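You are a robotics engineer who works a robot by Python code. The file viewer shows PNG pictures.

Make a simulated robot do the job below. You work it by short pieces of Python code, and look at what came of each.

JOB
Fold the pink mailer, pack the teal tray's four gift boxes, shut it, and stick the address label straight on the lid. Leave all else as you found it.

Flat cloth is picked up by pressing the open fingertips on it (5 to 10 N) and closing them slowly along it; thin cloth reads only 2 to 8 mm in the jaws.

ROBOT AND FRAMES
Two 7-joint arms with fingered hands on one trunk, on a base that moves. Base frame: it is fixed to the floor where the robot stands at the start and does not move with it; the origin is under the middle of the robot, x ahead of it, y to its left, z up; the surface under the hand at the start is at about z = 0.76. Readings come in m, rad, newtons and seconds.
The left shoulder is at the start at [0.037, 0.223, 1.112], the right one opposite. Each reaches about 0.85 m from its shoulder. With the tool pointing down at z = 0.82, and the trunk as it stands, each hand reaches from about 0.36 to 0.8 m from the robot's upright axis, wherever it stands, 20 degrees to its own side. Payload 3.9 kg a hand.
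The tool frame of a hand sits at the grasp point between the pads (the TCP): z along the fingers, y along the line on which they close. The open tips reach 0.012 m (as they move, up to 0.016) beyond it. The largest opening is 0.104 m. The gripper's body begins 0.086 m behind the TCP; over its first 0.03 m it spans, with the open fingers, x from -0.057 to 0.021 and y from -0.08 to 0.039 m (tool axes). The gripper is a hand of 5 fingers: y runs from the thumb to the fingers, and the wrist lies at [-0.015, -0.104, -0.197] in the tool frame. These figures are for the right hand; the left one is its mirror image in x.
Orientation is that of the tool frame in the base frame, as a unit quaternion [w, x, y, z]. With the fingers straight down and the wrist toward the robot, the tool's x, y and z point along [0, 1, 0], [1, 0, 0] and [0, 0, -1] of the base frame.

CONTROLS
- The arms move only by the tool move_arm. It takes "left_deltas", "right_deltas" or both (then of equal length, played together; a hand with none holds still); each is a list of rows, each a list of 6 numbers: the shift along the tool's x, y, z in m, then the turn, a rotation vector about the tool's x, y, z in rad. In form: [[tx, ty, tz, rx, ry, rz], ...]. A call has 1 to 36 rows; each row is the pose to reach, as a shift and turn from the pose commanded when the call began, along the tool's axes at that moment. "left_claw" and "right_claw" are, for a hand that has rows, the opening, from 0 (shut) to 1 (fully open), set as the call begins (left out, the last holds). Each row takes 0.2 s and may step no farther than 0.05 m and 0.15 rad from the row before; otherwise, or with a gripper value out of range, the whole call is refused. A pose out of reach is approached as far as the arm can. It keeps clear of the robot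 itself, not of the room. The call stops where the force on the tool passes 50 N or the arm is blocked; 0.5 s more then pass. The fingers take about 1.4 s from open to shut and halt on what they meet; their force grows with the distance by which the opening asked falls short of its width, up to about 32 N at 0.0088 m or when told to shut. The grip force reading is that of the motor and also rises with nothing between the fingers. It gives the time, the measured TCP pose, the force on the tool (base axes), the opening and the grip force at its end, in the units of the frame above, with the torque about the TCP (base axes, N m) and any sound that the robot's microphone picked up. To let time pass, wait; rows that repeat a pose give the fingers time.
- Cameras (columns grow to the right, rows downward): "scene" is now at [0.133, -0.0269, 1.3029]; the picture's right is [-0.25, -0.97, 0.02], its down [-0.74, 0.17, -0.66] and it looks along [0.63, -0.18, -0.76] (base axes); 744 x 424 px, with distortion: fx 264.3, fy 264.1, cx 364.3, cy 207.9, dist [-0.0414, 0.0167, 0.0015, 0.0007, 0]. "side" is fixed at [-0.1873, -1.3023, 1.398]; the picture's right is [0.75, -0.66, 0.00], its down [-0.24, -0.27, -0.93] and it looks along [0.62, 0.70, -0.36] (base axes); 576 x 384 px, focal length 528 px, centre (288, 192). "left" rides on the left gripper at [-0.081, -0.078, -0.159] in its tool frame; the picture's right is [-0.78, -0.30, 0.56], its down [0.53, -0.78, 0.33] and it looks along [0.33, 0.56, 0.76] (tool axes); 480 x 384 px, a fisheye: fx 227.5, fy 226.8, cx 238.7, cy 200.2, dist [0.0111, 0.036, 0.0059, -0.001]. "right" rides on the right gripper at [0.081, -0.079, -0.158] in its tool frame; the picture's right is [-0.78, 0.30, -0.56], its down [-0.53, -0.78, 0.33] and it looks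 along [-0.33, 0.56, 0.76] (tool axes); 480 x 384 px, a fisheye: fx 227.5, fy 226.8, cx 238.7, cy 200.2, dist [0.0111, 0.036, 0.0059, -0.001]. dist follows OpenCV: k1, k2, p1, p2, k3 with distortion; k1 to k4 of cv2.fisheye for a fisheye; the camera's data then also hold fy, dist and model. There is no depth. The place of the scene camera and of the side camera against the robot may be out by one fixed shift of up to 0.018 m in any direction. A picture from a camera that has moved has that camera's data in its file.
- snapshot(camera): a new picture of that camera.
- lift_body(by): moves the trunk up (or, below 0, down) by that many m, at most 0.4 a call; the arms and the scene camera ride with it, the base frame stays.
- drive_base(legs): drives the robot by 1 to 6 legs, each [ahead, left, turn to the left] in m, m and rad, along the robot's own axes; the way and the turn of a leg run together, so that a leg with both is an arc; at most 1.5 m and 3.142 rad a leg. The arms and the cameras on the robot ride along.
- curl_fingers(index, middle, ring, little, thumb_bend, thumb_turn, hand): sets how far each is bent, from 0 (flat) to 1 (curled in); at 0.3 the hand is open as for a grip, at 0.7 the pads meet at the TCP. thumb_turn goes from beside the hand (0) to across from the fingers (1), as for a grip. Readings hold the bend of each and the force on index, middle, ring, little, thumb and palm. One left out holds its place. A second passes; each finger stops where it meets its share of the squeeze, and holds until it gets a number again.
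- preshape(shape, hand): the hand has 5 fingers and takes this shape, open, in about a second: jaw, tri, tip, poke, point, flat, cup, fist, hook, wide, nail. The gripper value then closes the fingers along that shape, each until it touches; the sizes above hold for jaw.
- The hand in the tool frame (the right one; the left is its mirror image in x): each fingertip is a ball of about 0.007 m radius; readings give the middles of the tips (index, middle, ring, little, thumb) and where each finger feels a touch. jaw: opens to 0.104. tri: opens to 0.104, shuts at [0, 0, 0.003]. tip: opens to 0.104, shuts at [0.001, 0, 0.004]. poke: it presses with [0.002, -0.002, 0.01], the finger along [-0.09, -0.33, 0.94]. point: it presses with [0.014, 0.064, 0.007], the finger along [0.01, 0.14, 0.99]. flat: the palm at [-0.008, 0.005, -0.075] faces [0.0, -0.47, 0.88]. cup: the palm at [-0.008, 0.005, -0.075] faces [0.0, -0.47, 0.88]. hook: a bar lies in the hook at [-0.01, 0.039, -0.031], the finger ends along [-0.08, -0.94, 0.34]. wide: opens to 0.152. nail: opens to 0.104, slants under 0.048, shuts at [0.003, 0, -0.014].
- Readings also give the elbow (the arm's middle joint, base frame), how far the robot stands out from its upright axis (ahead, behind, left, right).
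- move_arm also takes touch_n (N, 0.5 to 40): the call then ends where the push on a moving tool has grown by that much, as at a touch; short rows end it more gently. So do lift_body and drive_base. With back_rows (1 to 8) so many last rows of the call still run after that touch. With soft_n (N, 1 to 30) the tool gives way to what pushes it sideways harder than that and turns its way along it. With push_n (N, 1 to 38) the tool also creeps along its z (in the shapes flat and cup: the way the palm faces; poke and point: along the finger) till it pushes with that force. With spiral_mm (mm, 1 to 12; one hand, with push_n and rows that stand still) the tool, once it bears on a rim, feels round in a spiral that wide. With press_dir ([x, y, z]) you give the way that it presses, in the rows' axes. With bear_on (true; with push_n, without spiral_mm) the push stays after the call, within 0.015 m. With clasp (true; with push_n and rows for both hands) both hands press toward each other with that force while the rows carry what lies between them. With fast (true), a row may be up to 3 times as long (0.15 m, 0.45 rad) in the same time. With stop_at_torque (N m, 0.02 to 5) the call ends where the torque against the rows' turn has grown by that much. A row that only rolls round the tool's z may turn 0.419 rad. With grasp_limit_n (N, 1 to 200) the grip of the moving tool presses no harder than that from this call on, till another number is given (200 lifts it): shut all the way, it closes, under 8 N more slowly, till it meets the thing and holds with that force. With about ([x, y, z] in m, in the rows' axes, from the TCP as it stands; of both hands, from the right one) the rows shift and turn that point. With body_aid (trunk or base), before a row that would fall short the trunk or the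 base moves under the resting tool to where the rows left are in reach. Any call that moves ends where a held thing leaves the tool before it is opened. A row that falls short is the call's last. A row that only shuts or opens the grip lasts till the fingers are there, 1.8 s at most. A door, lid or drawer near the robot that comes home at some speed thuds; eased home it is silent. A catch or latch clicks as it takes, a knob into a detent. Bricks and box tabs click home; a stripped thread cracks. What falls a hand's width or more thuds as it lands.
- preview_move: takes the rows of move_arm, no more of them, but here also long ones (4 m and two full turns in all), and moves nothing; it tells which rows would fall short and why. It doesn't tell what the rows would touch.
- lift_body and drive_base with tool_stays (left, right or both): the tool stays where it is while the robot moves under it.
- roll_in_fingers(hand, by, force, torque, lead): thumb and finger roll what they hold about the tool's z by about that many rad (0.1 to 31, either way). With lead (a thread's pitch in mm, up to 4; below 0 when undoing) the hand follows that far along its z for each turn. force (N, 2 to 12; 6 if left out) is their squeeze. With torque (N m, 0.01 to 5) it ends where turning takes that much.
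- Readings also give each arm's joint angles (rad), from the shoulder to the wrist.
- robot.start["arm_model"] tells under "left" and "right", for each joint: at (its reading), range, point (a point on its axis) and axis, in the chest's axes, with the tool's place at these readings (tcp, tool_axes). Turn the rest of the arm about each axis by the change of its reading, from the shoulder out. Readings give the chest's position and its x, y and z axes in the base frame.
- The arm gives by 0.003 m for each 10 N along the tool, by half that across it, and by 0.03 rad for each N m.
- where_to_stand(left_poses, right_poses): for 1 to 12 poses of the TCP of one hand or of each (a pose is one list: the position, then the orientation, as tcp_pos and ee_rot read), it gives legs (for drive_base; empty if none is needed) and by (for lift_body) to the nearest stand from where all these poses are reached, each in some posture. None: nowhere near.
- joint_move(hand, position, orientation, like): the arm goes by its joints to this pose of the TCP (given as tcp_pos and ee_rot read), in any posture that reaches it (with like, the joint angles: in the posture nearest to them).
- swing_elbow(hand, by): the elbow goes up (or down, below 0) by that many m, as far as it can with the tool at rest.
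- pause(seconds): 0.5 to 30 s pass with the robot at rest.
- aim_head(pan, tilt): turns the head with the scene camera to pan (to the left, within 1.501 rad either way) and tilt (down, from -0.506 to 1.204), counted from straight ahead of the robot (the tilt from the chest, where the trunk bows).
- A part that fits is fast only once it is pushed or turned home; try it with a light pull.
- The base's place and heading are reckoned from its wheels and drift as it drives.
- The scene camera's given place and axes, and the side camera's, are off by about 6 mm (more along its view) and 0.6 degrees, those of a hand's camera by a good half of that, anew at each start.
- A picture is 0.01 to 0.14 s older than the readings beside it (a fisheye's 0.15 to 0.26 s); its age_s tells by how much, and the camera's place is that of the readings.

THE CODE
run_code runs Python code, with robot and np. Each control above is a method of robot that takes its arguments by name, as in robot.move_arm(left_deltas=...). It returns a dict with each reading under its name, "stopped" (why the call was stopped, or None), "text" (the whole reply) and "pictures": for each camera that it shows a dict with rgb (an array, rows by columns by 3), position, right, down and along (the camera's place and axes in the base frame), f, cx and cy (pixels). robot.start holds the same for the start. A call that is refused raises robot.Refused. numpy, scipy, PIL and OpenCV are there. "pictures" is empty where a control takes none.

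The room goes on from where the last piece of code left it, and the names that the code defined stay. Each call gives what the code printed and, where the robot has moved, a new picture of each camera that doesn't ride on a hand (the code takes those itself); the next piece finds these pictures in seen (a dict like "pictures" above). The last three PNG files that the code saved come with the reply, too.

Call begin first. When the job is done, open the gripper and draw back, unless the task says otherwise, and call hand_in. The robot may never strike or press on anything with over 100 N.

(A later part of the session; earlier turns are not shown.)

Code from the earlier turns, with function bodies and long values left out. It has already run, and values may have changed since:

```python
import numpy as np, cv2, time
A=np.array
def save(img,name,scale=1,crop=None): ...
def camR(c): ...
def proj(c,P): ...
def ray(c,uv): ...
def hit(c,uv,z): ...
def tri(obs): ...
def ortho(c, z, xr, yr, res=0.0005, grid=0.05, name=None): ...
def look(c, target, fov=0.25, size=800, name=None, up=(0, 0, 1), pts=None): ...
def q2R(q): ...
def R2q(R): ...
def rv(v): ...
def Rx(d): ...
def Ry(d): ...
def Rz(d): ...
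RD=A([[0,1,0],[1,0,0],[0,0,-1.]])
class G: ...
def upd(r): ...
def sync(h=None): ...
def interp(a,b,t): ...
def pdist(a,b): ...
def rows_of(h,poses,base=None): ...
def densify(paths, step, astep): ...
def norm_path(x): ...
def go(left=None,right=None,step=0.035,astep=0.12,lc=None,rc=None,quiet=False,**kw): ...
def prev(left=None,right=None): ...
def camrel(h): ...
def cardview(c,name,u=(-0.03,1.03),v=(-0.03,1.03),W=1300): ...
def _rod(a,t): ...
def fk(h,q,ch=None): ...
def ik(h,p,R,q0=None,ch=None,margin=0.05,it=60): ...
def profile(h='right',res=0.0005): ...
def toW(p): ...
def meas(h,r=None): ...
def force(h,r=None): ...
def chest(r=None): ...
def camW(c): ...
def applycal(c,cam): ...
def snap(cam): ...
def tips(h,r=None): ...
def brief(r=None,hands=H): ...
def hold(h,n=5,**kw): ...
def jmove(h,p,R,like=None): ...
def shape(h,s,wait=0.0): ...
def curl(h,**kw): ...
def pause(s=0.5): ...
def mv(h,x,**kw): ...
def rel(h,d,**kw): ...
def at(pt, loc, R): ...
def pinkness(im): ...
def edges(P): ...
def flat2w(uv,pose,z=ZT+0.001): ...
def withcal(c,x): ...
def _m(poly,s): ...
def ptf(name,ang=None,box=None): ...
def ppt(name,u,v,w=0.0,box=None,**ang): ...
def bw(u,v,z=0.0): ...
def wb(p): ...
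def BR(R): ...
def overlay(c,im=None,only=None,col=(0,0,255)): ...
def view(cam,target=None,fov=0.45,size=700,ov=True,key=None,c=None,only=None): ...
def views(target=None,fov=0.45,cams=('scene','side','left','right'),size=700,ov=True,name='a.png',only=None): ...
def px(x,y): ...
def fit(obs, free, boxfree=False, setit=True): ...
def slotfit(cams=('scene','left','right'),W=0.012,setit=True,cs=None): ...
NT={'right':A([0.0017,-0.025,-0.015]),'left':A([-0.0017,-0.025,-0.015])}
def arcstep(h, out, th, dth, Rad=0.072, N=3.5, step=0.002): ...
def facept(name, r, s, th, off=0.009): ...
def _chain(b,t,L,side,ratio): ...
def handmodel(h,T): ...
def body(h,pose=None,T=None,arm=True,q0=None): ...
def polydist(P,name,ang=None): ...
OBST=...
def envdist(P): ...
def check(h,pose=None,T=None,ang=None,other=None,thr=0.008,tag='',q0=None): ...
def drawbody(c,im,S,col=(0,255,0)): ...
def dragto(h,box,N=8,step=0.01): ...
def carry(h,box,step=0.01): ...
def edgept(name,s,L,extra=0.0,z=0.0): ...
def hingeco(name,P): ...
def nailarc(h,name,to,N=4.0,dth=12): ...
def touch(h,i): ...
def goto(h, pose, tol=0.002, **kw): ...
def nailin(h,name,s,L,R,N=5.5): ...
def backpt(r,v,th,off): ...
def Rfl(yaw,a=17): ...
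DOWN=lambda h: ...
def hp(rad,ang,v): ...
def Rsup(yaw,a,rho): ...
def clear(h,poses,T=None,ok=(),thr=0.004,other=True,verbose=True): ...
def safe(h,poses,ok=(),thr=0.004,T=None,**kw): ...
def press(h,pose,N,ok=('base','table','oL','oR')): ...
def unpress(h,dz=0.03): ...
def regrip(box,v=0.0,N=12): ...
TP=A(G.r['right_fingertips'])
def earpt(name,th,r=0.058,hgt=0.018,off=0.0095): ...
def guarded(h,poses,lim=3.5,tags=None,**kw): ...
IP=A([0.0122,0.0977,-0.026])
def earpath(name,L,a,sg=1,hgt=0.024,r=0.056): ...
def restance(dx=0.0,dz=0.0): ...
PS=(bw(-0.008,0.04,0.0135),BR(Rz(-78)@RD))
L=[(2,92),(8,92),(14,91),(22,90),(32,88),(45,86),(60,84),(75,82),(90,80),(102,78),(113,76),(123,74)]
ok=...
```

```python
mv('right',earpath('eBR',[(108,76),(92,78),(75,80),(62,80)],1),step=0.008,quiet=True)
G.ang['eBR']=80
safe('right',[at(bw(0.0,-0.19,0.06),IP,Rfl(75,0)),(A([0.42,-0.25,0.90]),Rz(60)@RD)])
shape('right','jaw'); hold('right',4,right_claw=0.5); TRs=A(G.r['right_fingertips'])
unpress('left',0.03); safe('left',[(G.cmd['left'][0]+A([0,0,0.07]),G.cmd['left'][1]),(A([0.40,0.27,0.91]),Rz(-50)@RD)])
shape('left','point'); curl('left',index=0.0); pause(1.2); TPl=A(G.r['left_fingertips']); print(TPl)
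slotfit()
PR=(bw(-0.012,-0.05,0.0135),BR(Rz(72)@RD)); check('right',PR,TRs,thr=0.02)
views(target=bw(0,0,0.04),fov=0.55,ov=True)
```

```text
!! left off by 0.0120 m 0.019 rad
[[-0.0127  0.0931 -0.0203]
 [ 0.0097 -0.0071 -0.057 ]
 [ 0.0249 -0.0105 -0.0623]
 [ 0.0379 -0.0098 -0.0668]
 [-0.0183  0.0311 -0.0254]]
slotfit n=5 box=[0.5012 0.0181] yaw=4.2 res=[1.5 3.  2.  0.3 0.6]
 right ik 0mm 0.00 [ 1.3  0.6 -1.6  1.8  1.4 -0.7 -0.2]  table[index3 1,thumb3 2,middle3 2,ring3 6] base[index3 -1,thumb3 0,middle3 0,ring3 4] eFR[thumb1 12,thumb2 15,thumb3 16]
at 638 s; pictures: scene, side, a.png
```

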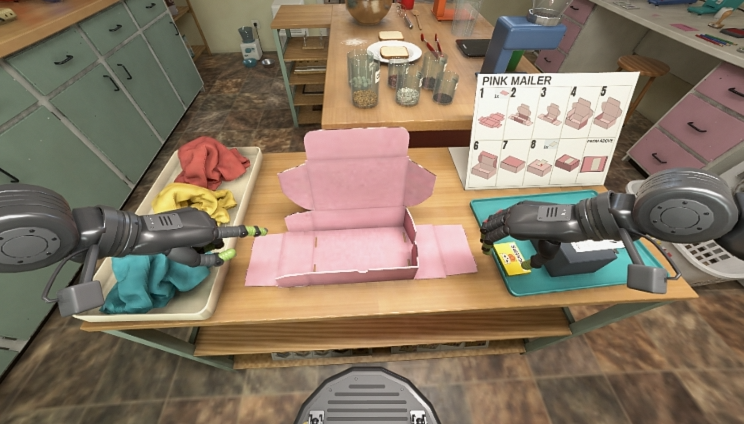

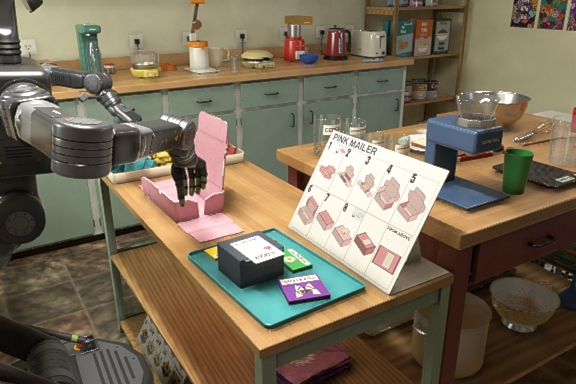

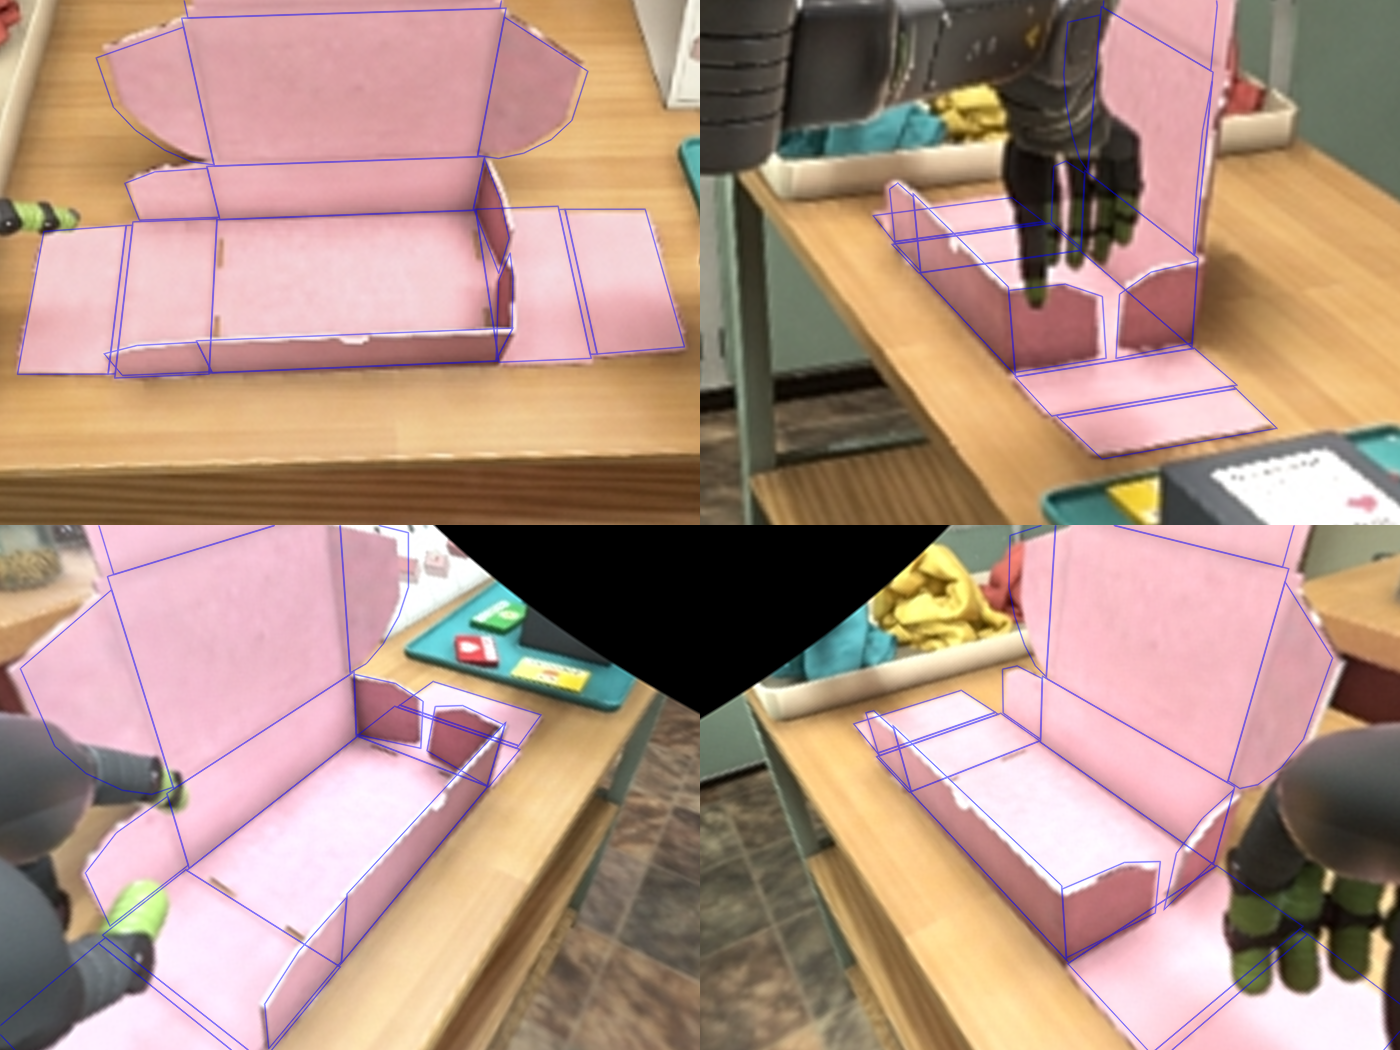

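```python
G.ang.update(B=86.5,lid=-3)
safe('right',(PR[0]+A([0,0,0.105]),PR[1])); press('right',PR,18)
slotfit()
IPl=A([-0.0122,0.0977,-0.026]); print(G.r['left_fingertips'][0]); TPl=A(G.r['left_fingertips'])
safe('left',[at(earpt('eFL',-16)+A([0,0,0.045]),IPl,Rfl(-48,0)),at(earpt('eFL',-14,hgt=0.022),IPl,Rfl(-48,0))])
L=[(2,48),(8,48),(14,48),(22,49),(32,50),(45,53),(60,57),(75,61),(90,66),(102,70),(113,75),(123,78)]
ok=guarded('left',earpath('eFL',L,0,sg=-1,hgt=0.022),tags=L,lim=2.5)
G.ang['eFL']=122
views(target=bw(-0.02,0.1,0.03),fov=0.3,ov=True)
```

```text
t=646.1 stopped=None
 right p=[ 0.4922 -0.0309  0.7745] F=[-0.3 -2.3 17.7] w=0.0532 ff=[3.9, 3.7, 0.0, 0.1, 10.4, 0.0]
  left_mean force: [0.0, 0.06, -0.08] | right_mean force: [-0.64, -1.6, 15.49] | right_still pressing with: 18 | right_touch: [[0.0101, 0.0345, 0.0111], [-0.0072, 0.0333, 0.0124], -, -, [0.004, -0.0389, 0.0117]]
slotfit n=3 box=[0.5004 0.018 ] yaw=4.2 res=[1.4 1.4 2.7]
[-0.0121, 0.0966, -0.0254]
(2, 48) [0.0, 0.0, 0.0, 0.0, 0.0, 0.0] [0.4 0.5 0.3] []
(8, 48) [0.4, 0.1, 0.0, 0.1, 0.2, 0.1] [-0.5 -0.   0.3] [[-0.0075, 0.1052, -0.0242]]
(14, 48) [0.4, 0.1, 0.0, 0.1, 0.0, 0.1] [-0.8  0.   0.2] [[-0.0084, 0.1033, -0.0221]]
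(22, 49) [1.0, 0.0, 0.0, 0.0, 0.0, 0.1] [-1.1  0.1 -1. ] [[-0.0078, 0.1031, -0.0219]]
(32, 50) [0.9, 0.0, 0.0, 0.0, 0.1, 0.0] [-1.   0.5  0.4] [[-0.0053, 0.1044, -0.0243]]
(45, 53) [0.8, 0.0, 0.1, 0.0, 0.0, 0.1] [-1.1  0.5  1. ] [[-0.0059, 0.1045, -0.0246]]
(60, 57) [1.0, 0.0, 0.0, 0.0, 0.0, 0.0] [0.3 0.5 0.6] [[-0.0082, 0.1037, -0.0239]]
(75, 61) [0.9, 0.0, 0.0, 0.1, 0.0, 0.0] [0.4 1.5 0.1] [[-0.0179, 0.1038, -0.0228]]
(90, 66) [0.8, 0.0, 0.1, 0.0, 0.0, 0.0] [-0.1  0.9 -0.9] [[-0.0187, 0.102, -0.0223]]
(102, 70) [0.6, 0.1, 0.0, 0.0, 0.0, 0.1] [ 0.   0.3 -0.7] [[-0.0173, 0.103, -0.0225]]
(113, 75) [0.7, 0.0, 0.0, 0.0, 0.0, 0.0] [0.3 1.1 0. ] [[-0.0166, 0.1051, -0.026]]
(123, 78) [0.8, 0.1, 0.0, 0.0, 0.0, 0.0] [-0.2  0.2  1.1] [[-0.0182, 0.1028, -0.0225]]
at 666 s; pictures: scene, side, a.png
```

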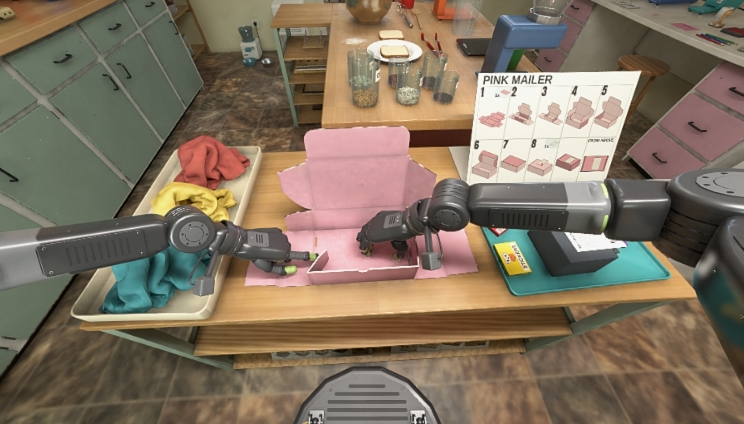

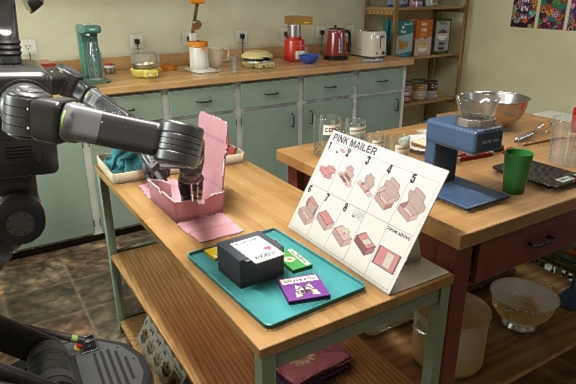

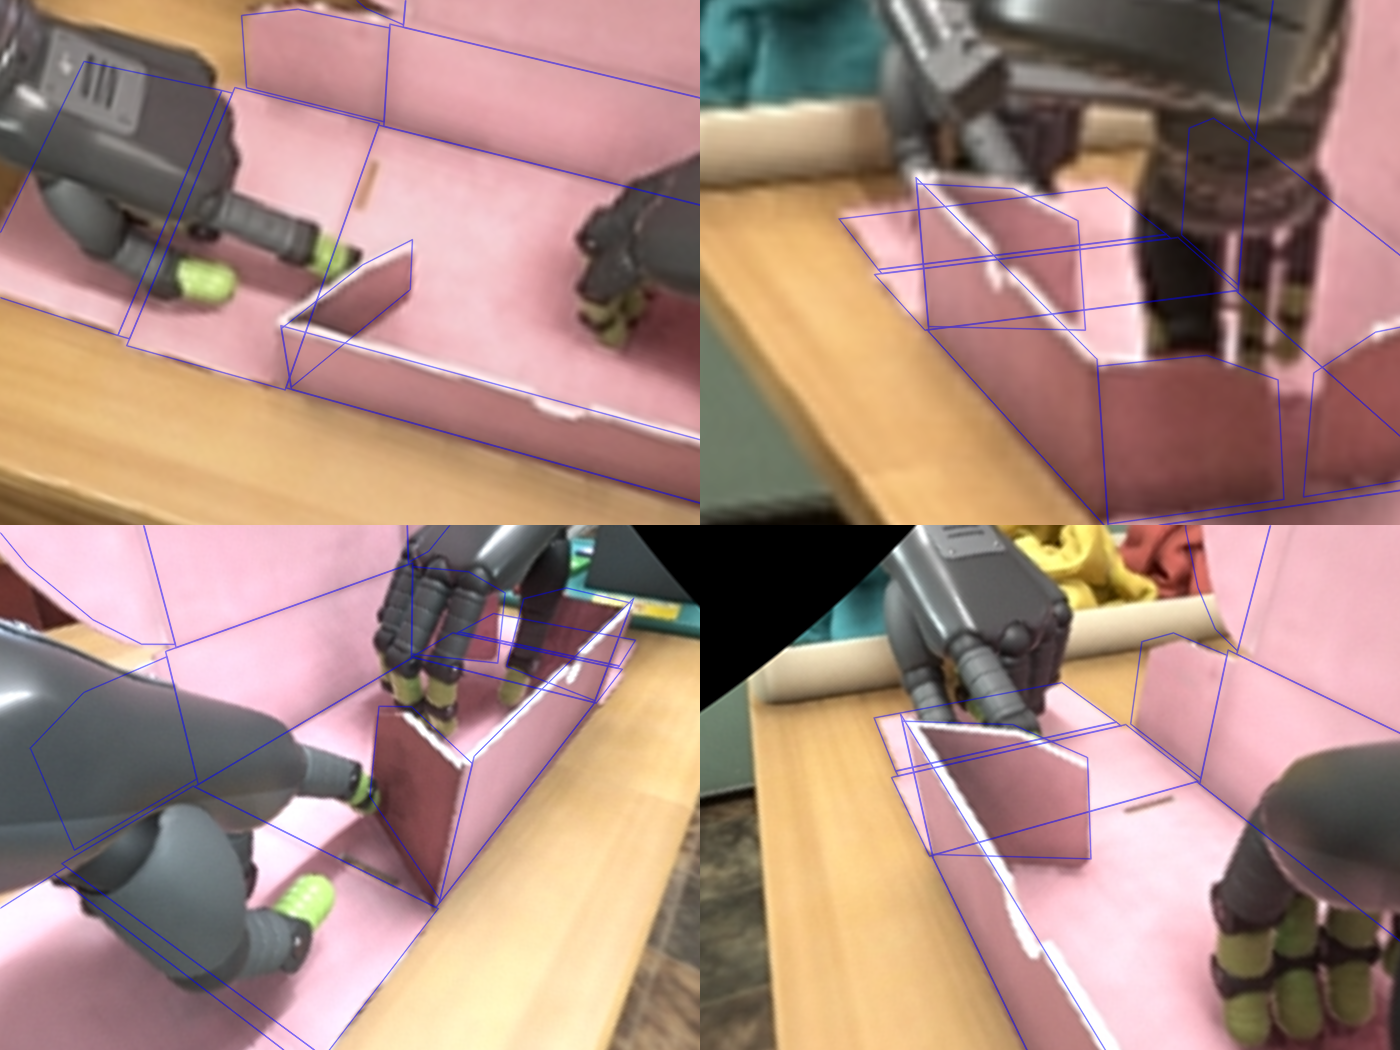

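```python
mv('left',earpath('eFL',[(125,78),(108,74),(92,68),(75,62),(62,60)],0,sg=-1),step=0.008,quiet=True)
G.ang['eFL']=81
safe('left',[at(bw(0.0,0.195,0.06),IPl,Rfl(-72,0)),at(bw(0.04,0.207,0.06),IPl,Rfl(-80,0)),at(bw(0.10,0.207,0.05),IPl,Rfl(-90,2)),at(earpt('eBL',-12,r=0.058,hgt=0.022),IPl,Rfl(-94,1))])
L=[(2,94),(8,94),(14,93),(22,92),(32,90),(45,87),(60,84),(75,82),(90,80),(102,78),(113,76),(124,74)]
ok=guarded('left',earpath('eBL',L,1,sg=-1,hgt=0.022),tags=L,lim=2.5)
G.ang['eBL']=122
views(target=bw(0.02,0.1,0.03),fov=0.3,ov=True)
```

```text
clear left cloth-thumb1 -21, table-index3 12, eBL-index2 13
Traceback (most recent call last):
  File "code85", line 4, in <module>
    safe('left',[at(bw(0.0,0.195,0.06),IPl,Rfl(-72,0)),at(bw(0.04,0.207,0.06),IPl,Rfl(-80,0)),at(bw(0.10,0.207,0.05),IPl,Rfl(-90,2)),at(earpt('eBL',-12,r=0.058,hgt=0.022),IPl,Rfl(-94,1))])
    ~~~~^^^^^^^^^^^^^^^^^^^^^^^^^^^^^^^^^^^^^^^^^^^^^^^^^^^^^^^^^^^^^^^^^^^^^^^^^^^^^^^^^^^^^^^^^^^^^^^^^^^^^^^^^^^^^^^^^^^^^^^^^^^^^^^^^^^^^^^^^^^^^^^^^^^^^^^^^^^^^^^^^^^^^^^^^^^^^^^^^^^^
RuntimeError: path not clear
at 668 s; pictures: scene, side
```

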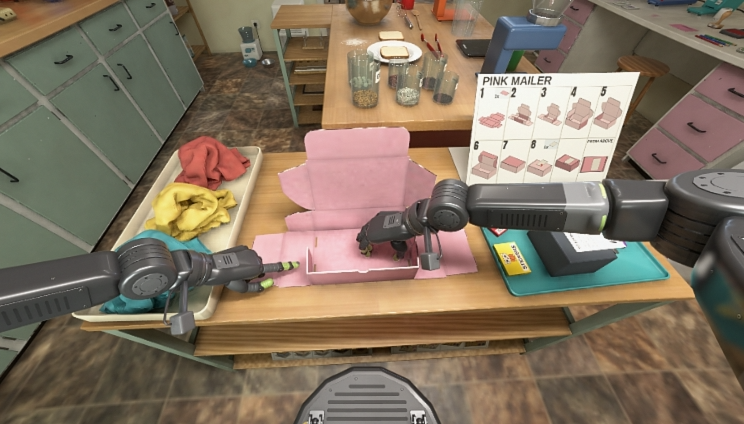

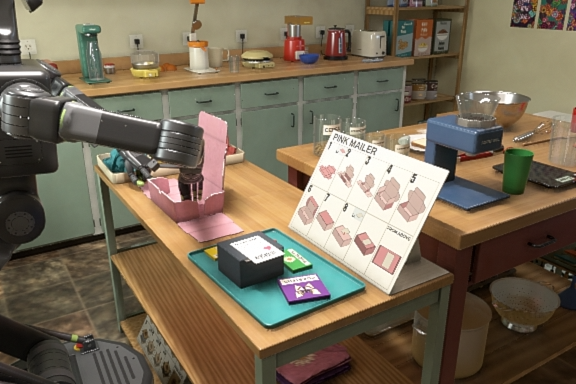

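```python
OBST['cloth']=(A([0.61,0.47,0.78]),A([0.27,0.152,0.02]),0.02); OBST['cloth2']=(A([0.61,0.48,0.79]),A([0.25,0.125,0.03]),0.02); OBST['cloth3']=(A([0.61,0.49,0.81]),A([0.24,0.085,0.05]),0.02)
aa=-10
safe('left',[at(bw(0.0,0.19,0.06),IPl,Rfl(-72,-5)),at(bw(0.04,0.203,0.06),IPl,Rfl(-80,aa)),at(bw(0.10,0.203,0.05),IPl,Rfl(-90,aa)),at(earpt('eBL',-12,r=0.056,hgt=0.023),IPl,Rfl(-94,aa))])
L=[(2,94),(8,94),(14,93),(22,92),(32,90),(45,87),(60,84),(75,82),(90,80),(102,78),(113,76),(124,74)]
pth=[earpath('eBL',[l],a_,sg=-1,hgt=0.023)[0] for l,a_ in zip(L,np.linspace(aa,1,len(L)))]
for (th,yaw),P in list(zip(L,pth))[::2]: check('left',P,TPl,ang={'eBL':th},tag=th,thr=0.008)
ok=guarded('left',pth,tags=L,lim=2.5)
G.ang['eBL']=122
views(target=bw(0.02,0.1,0.03),fov=0.3,ov=True)
```

```text
2 left ik 0mm 0.00 [ 1.3  0.8 -1.5  1.2  1.9 -1.2 -1.3]  eBL[index2 1,index3 1,index1 7]
14 left ik 0mm 0.00 [ 1.2  0.9 -1.5  1.3  1.9 -1.1 -1.3]  cloth[thumb2 20] eBL[index3 1,index2 2]
32 left ik 0mm 0.00 [ 1.2  1.  -1.5  1.4  1.9 -1.1 -1.2]  eBL[index3 2,index2 3]
60 left ik 0mm 0.00 [ 1.2  1.  -1.5  1.6  1.9 -0.9 -1.1]  eBL[index3 2,index2 5]
90 left ik 0mm 0.00 [ 1.2  1.1 -1.6  1.7  1.8 -0.8 -0.9]  eBL[index3 2,index2 7]
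113 left ik 0mm 0.00 [ 1.2  1.1 -1.6  1.8  1.7 -0.7 -0.7]  eBL[index3 2,index2 8]
(2, 94) [0.2, 0.0, 0.0, 0.0, 0.0, 0.0] [-0.5  0.5  0.4] []
(8, 94) [0.6, 0.0, 0.0, 0.0, 0.0, 0.0] [ 0.9  0.5 -0.6] [[-0.019, 0.098, -0.0255]]
(14, 93) [1.0, 0.1, 0.0, 0.0, 0.1, 0.1] [ 1.1  1.3 -0.6] [[-0.0191, 0.1031, -0.0271]]
(22, 92) [1.1, 0.0, 0.1, 0.0, 0.0, 0.0] [ 1.5  0.  -1.5] [[-0.0152, 0.1006, -0.0233]]
(32, 90) [1.2, 0.1, 0.1, 0.0, 0.0, 0.0] [1.3 0.3 0.3] [[-0.0139, 0.1038, -0.0231]]
(45, 87) [1.1, 0.0, 0.1, 0.0, 0.1, 0.0] [ 1.2 -0.8 -0.1] [[-0.0152, 0.1039, -0.0241]]
(60, 84) [0.9, 0.1, 0.0, 0.0, 0.0, 0.1] [1.4 0.2 0.3] [[-0.0153, 0.1012, -0.0215]]
(75, 82) [0.7, 0.1, 0.0, 0.1, 0.0, 0.1] [-0.5 -0.6 -0.8] [[-0.0169, 0.1003, -0.0202]]
(90, 80) [0.7, 0.0, 0.0, 0.0, 0.0, 0.0] [-0.4  0.8 -0.3] [[-0.0193, 0.1036, -0.0225]]
(102, 78) [0.6, 0.0, 0.0, 0.1, 0.0, 0.1] [ 0.5  1.1 -0.6] [[-0.0101, 0.1025, -0.022]]
(113, 76) [0.7, 0.1, 0.0, 0.0, 0.0, 0.0] [0.6 1.  0.3] [[-0.0103, 0.101, -0.0206]]
(124, 74) [0.8, 0.1, 0.0, 0.1, 0.1, 0.0] [-0.3  1.2  0.1] [[-0.0102, 0.1038, -0.024]]
at 687 s; pictures: scene, side, a.png
```

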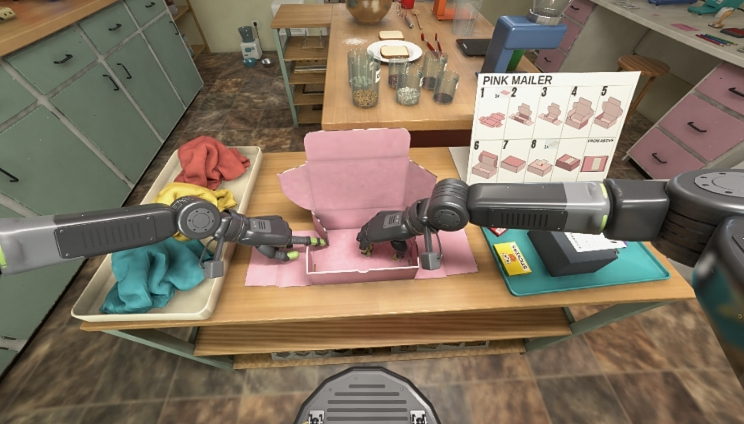

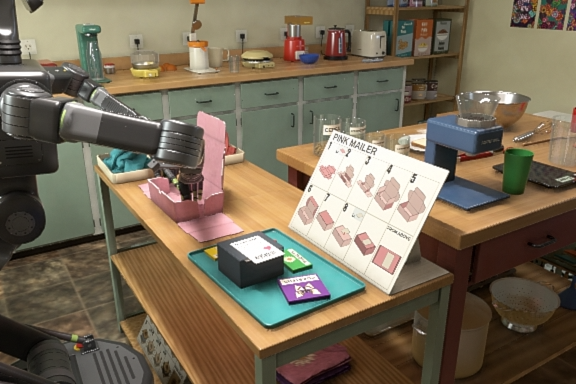

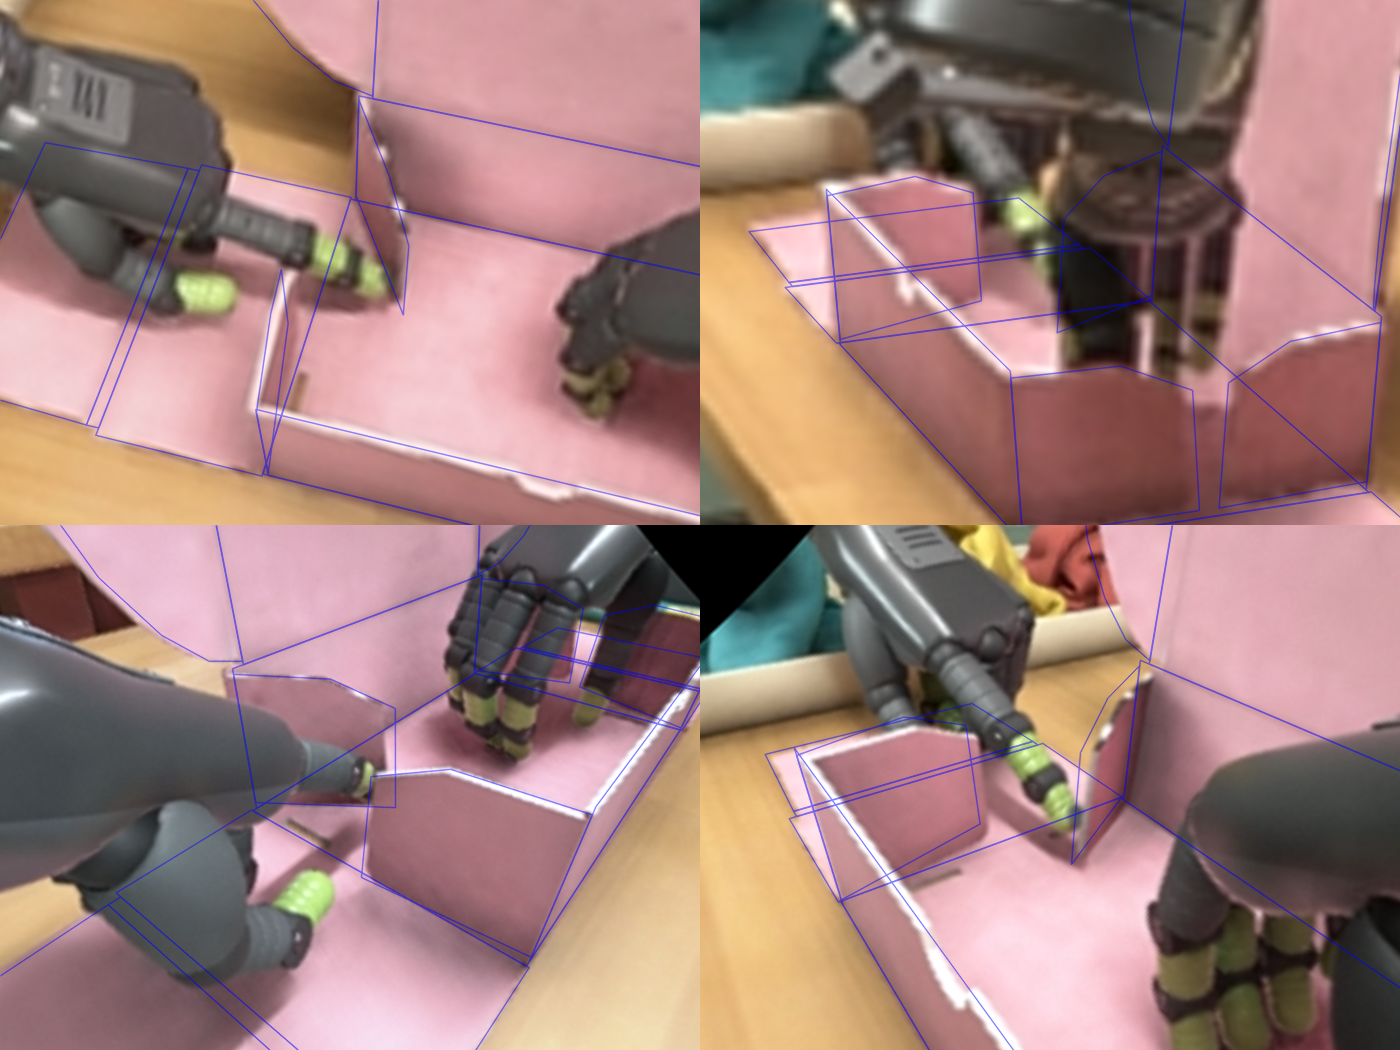

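```python
mv('left',earpath('eBL',[(108,76),(92,78),(75,80),(62,80)],1,sg=-1),step=0.008,quiet=True)
G.ang['eBL']=80
safe('left',[at(bw(0.0,0.19,0.07),IPl,Rfl(-75,0)),(A([0.42,0.27,0.91]),Rz(-60)@RD)])
shape('left','nail'); hold('left',6,left_claw=0.33); curl('left',index=1.0); pause(0.5); print(G.r['left_fingertips'])
unpress('right',0.03); rel('right',(0,0,0.085),quiet=True); hold('right',3,right_claw=0.42)
restance(-0.03,0)
slotfit()
regrip((0.505,-0.017,0.04))
safe('right',(A([0.43,-0.2,0.93]),Rz(45)@RD))
slotfit(W=0.016)
views(target=bw(0,0,0.04),fov=0.7,ov=True)
```

```text
[[-0.0059, 0.0055, -0.0218], [0.0077, -0.0043, -0.0475], [0.0248, -0.0074, -0.0557], [0.0373, -0.0079, -0.0613], [-0.0011, -0.0246, -0.0149]]
!! right off by 0.0104 m 0.006 rad
chest [0.0311 0.0032 1.1509]
slotfit n=7 box=[0.5009 0.0176] yaw=3.8 res=[2.7 2.3 2.4 0.7 2.2 0.6 2.3]
t=714.0 stopped=None
 right p=[ 0.4295 -0.0217  0.8069] F=[-0.2 -0.   0.2] w=0.0006 ff=[4.9, 4.4, 1.5, 0.0, 10.7, 0.0]
  right_touch: [[0.0059, 0.0028, 0.0025], [-0.0095, -0.0012, 0.0037], [-0.028, -0.0037, 0.0003], -, [-0.0003, -0.0014, 0.0022]]
slotfit n=4 box=[ 0.5019 -0.0203] yaw=1.4 res=[1.7 2.6 0.7 1.2]
at 720 s; pictures: scene, side, a.png
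```

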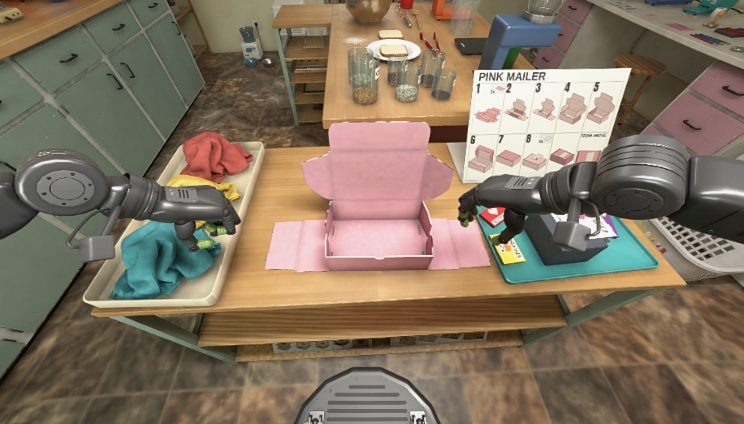

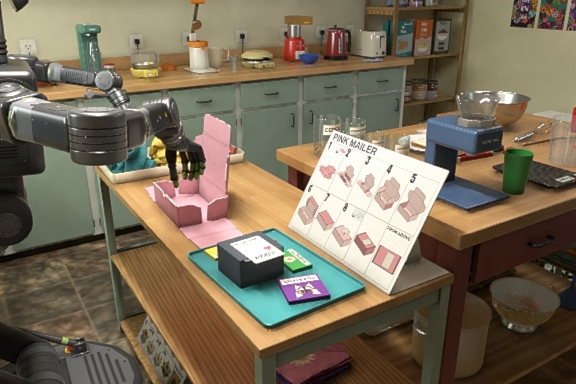

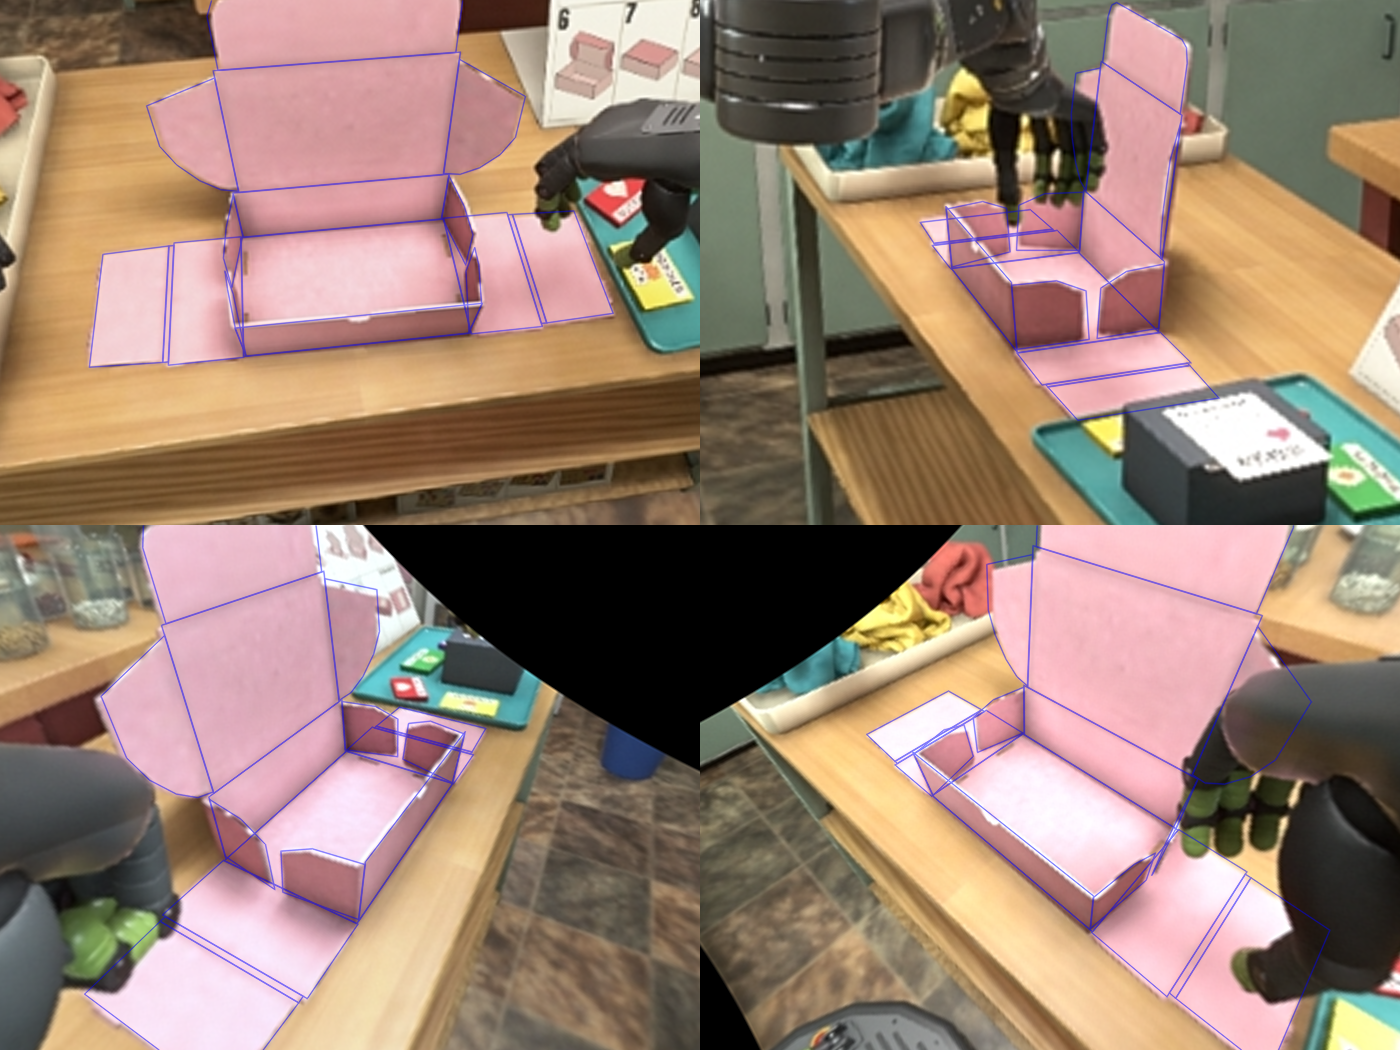

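```python
curl('left',index=1.0); pause(0.8); print(G.r['left_fingertips'])
hold('right',3,right_claw=0.5)
PR=(bw(-0.012,-0.05,0.0135),BR(Rz(72)@RD))
safe('right',(PR[0]+A([0,0,0.105]),PR[1])); press('right',PR,22)
slotfit()
Rl=BR(Rz(-88)@RD)
P1=at(edgept('iL',-0.008,0.0705,0.013,0.045),NT['left'],Rl)
safe('left',[(P1[0]+A([0,0,0.05]),Rl),P1])
check('left',at(edgept('iL',-0.008,0.0705,0.013,0.008),NT['left'],Rl))
ok=nailin('left','iL',-0.008,0.0705,Rl,N=8); print(ok)
views(target=bw(0,0.24,0.0),fov=0.25,ov=True,cams=('scene','left'))
```

```text
[[-0.006, -0.0044, -0.0579], [0.0077, -0.0043, -0.0475], [0.0248, -0.0074, -0.0557], [0.0364, -0.0081, -0.0612], [-0.0011, -0.0246, -0.0149]]
t=731.1 stopped=None
 right p=[ 0.4926 -0.0705  0.7759] F=[-2.3 -3.9 22.6] w=0.0523 ff=[8.0, 1.4, 0.0, 0.0, 12.9, 0.1]
  left_mean force: [0.07, 0.01, 0.09] | right_mean force: [-1.31, -1.94, 18.34] | right_still pressing with: 22 | right_touch: [[0.0104, 0.0341, 0.0126], [-0.0068, 0.0327, 0.0125], -, -, [0.0043, -0.0388, 0.0123]]
slotfit n=3 box=[ 0.5004 -0.0193] yaw=0.2 res=[1.5 1.  2.5]
 left ik 0mm 0.00 [ 1.1  0.9 -1.4  1.5  1.9 -1.  -1.2]  table[thumb3 -0] iL[thumb3 5]
[-0.0065  0.2712  0.0084] [0.1 1.6 3.6] 3.8 [-0.0013, -0.0252, -0.0069]
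[-0.0074  0.268   0.007 ] [0.5 1.2 4.1] 3.6 [-0.0009, -0.025, -0.0066]
[-0.0075  0.267   0.0086] [0.  2.7 2.9] 5.6 [-0.0008, -0.0233, -0.0074]
[-0.0071  0.266   0.0071] [-0.4  7.7  5.1] 9.0 [0.0, -0.0222, -0.0079]
True
at 740 s; pictures: scene, side, a.png
```

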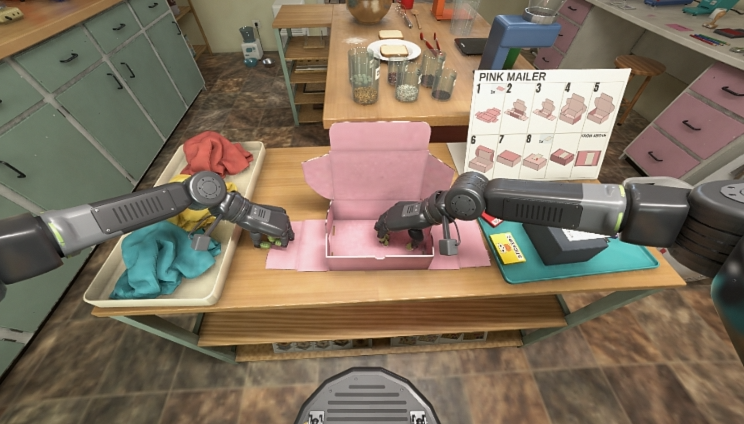

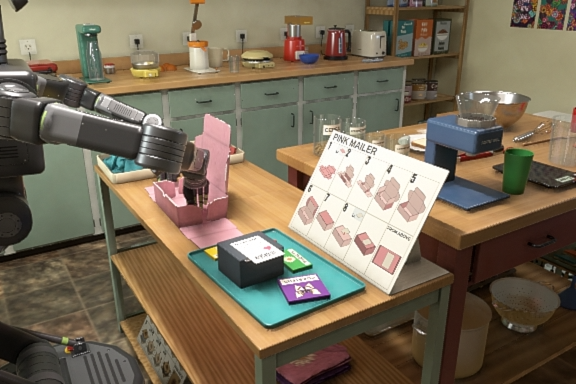

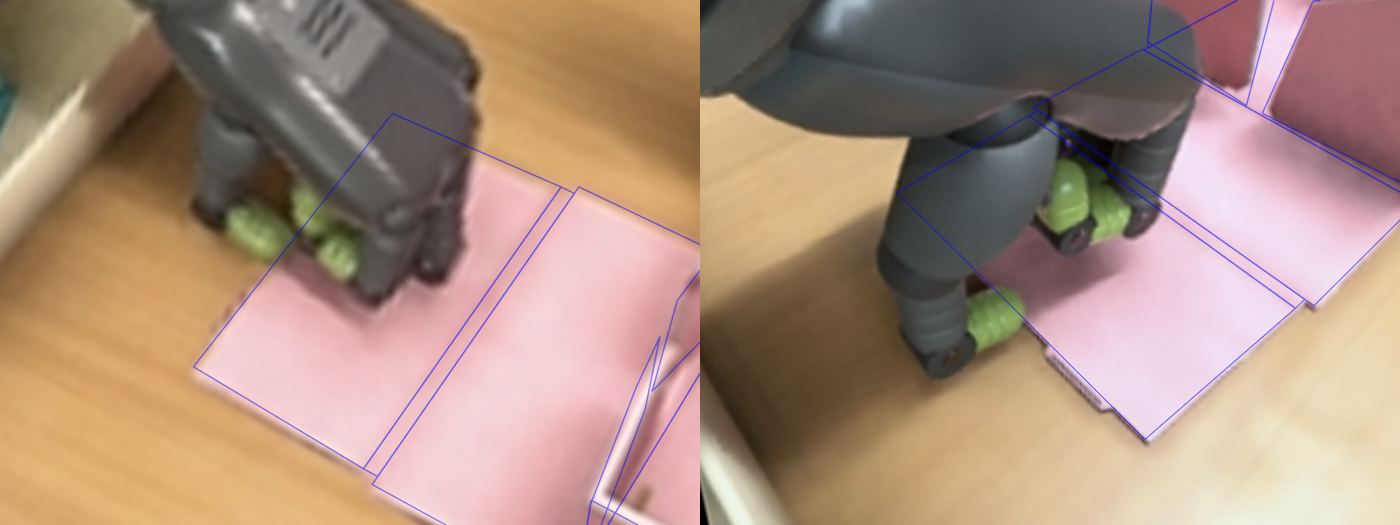

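```python
print(nailarc('left','iL',70,N=7.0,dth=11))
G.ang.update(sL=35,iL=35)
views(target=bw(0,0.19,0.03),fov=0.3,ov=True)
```

```text
8 0.0762 [0.  7.8 0.2] [0.0, 0.0, 0.0, 0.0, 7.2, 0.1] [0.0022, -0.0217, -0.0056]
19 0.0799 [-0.   7.3  0.9] [0.0, 0.1, 0.0, 0.0, 6.8, 0.0] [0.0024, -0.0236, -0.0053]
32 0.0787 [0.5 6.2 2.2] [0.0, 0.1, 0.1, 0.0, 5.8, 0.1] [0.0025, -0.0232, -0.0048]
45 0.081 [1.  6.9 3.3] [0.0, 0.0, 0.0, 0.0, 6.2, 0.0] [0.0021, -0.0211, -0.0064]
59 0.0818 [0.7 4.9 2.5] [0.0, 0.1, 0.1, 0.0, 4.9, 0.0] [0.0031, -0.02, -0.0074]
70 0.0805 [-0.3  3.1  3.8] [0.1, 0.1, 0.0, 0.0, 4.6, 0.0] [0.003, -0.02, -0.0079]
True
at 753 s; pictures: scene, side, a.png
```

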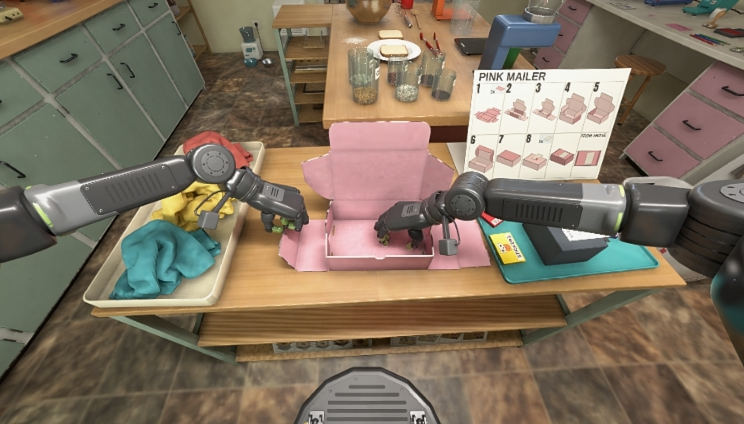

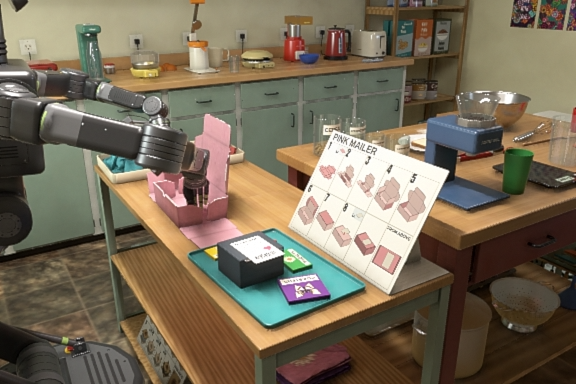

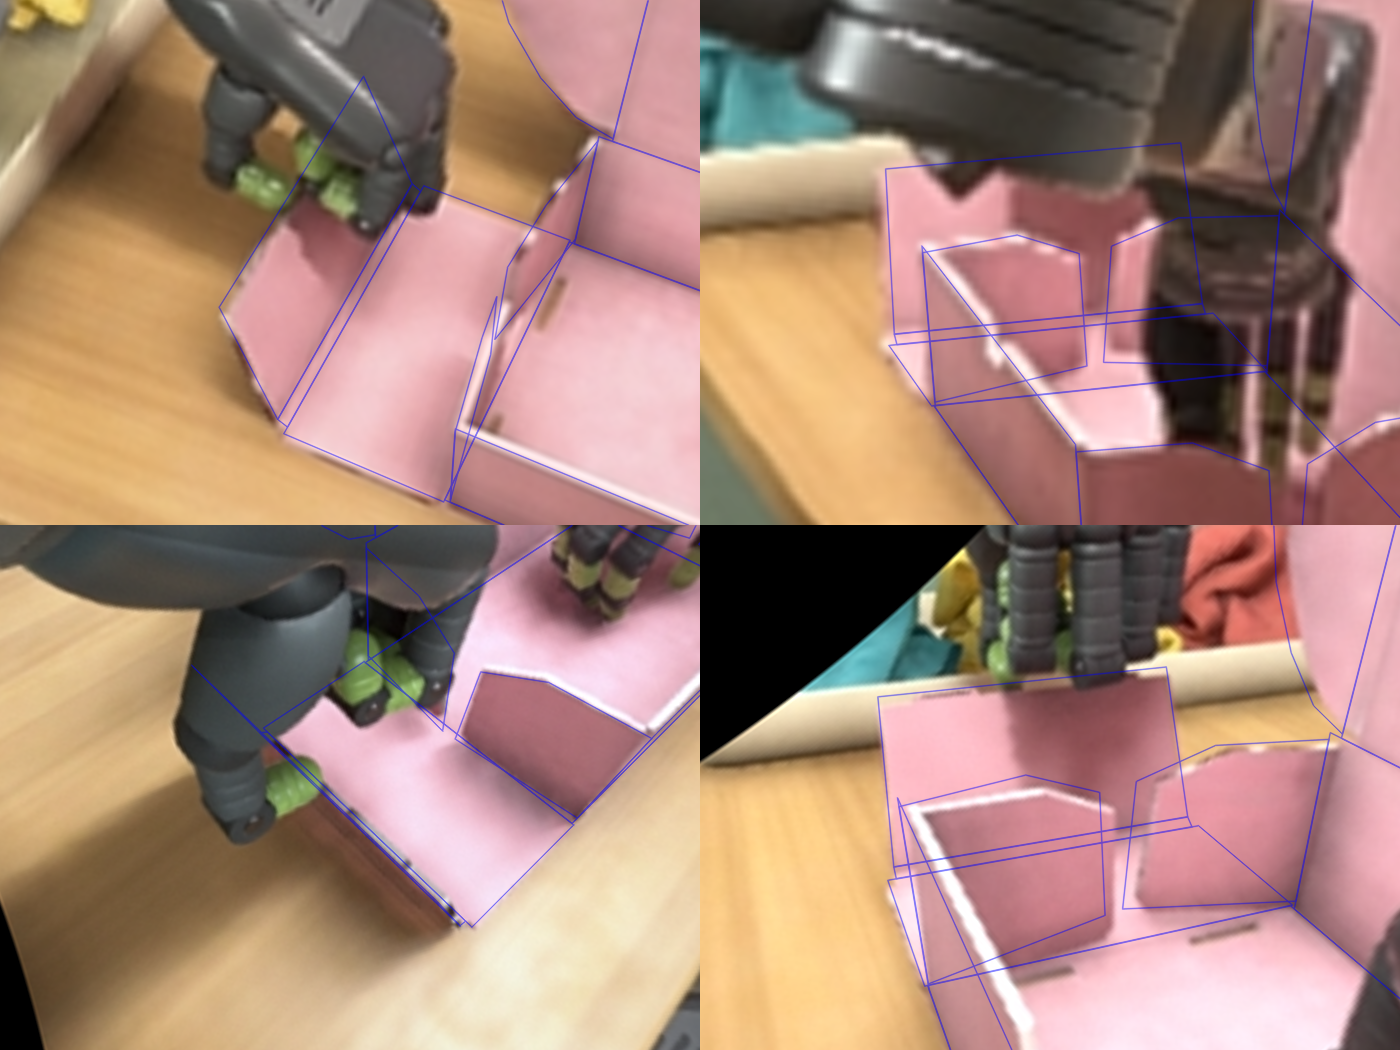

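```python
import inspect, os
print(os.listdir('/workdir/runs/start0')[:50])
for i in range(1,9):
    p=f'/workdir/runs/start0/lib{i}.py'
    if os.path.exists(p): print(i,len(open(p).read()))
print(G.box,G.ang)
brief()
```

```text
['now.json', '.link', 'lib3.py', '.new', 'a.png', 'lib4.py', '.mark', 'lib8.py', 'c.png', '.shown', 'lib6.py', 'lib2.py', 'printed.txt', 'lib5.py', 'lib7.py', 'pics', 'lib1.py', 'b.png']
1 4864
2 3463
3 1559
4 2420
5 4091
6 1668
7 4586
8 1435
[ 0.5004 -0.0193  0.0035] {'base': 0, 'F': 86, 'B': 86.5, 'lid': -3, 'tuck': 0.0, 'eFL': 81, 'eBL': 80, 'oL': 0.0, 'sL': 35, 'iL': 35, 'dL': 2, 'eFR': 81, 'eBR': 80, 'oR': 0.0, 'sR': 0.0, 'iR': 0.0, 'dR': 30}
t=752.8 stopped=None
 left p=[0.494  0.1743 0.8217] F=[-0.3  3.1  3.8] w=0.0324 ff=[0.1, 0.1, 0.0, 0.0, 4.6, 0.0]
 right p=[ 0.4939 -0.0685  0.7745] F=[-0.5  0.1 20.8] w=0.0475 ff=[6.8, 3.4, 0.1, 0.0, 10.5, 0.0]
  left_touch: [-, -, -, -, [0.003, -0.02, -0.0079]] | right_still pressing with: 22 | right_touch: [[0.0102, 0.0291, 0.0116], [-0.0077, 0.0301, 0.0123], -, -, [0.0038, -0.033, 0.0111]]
at 753 s; pictures: none, as the robot has not moved
```

```python
views(bw(0,0.05,0.04),0.6)
c=snap('scene'); save(c['rgb'],'b.png',2)
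```

```text
at 753 s; pictures: a.png, b.png
```

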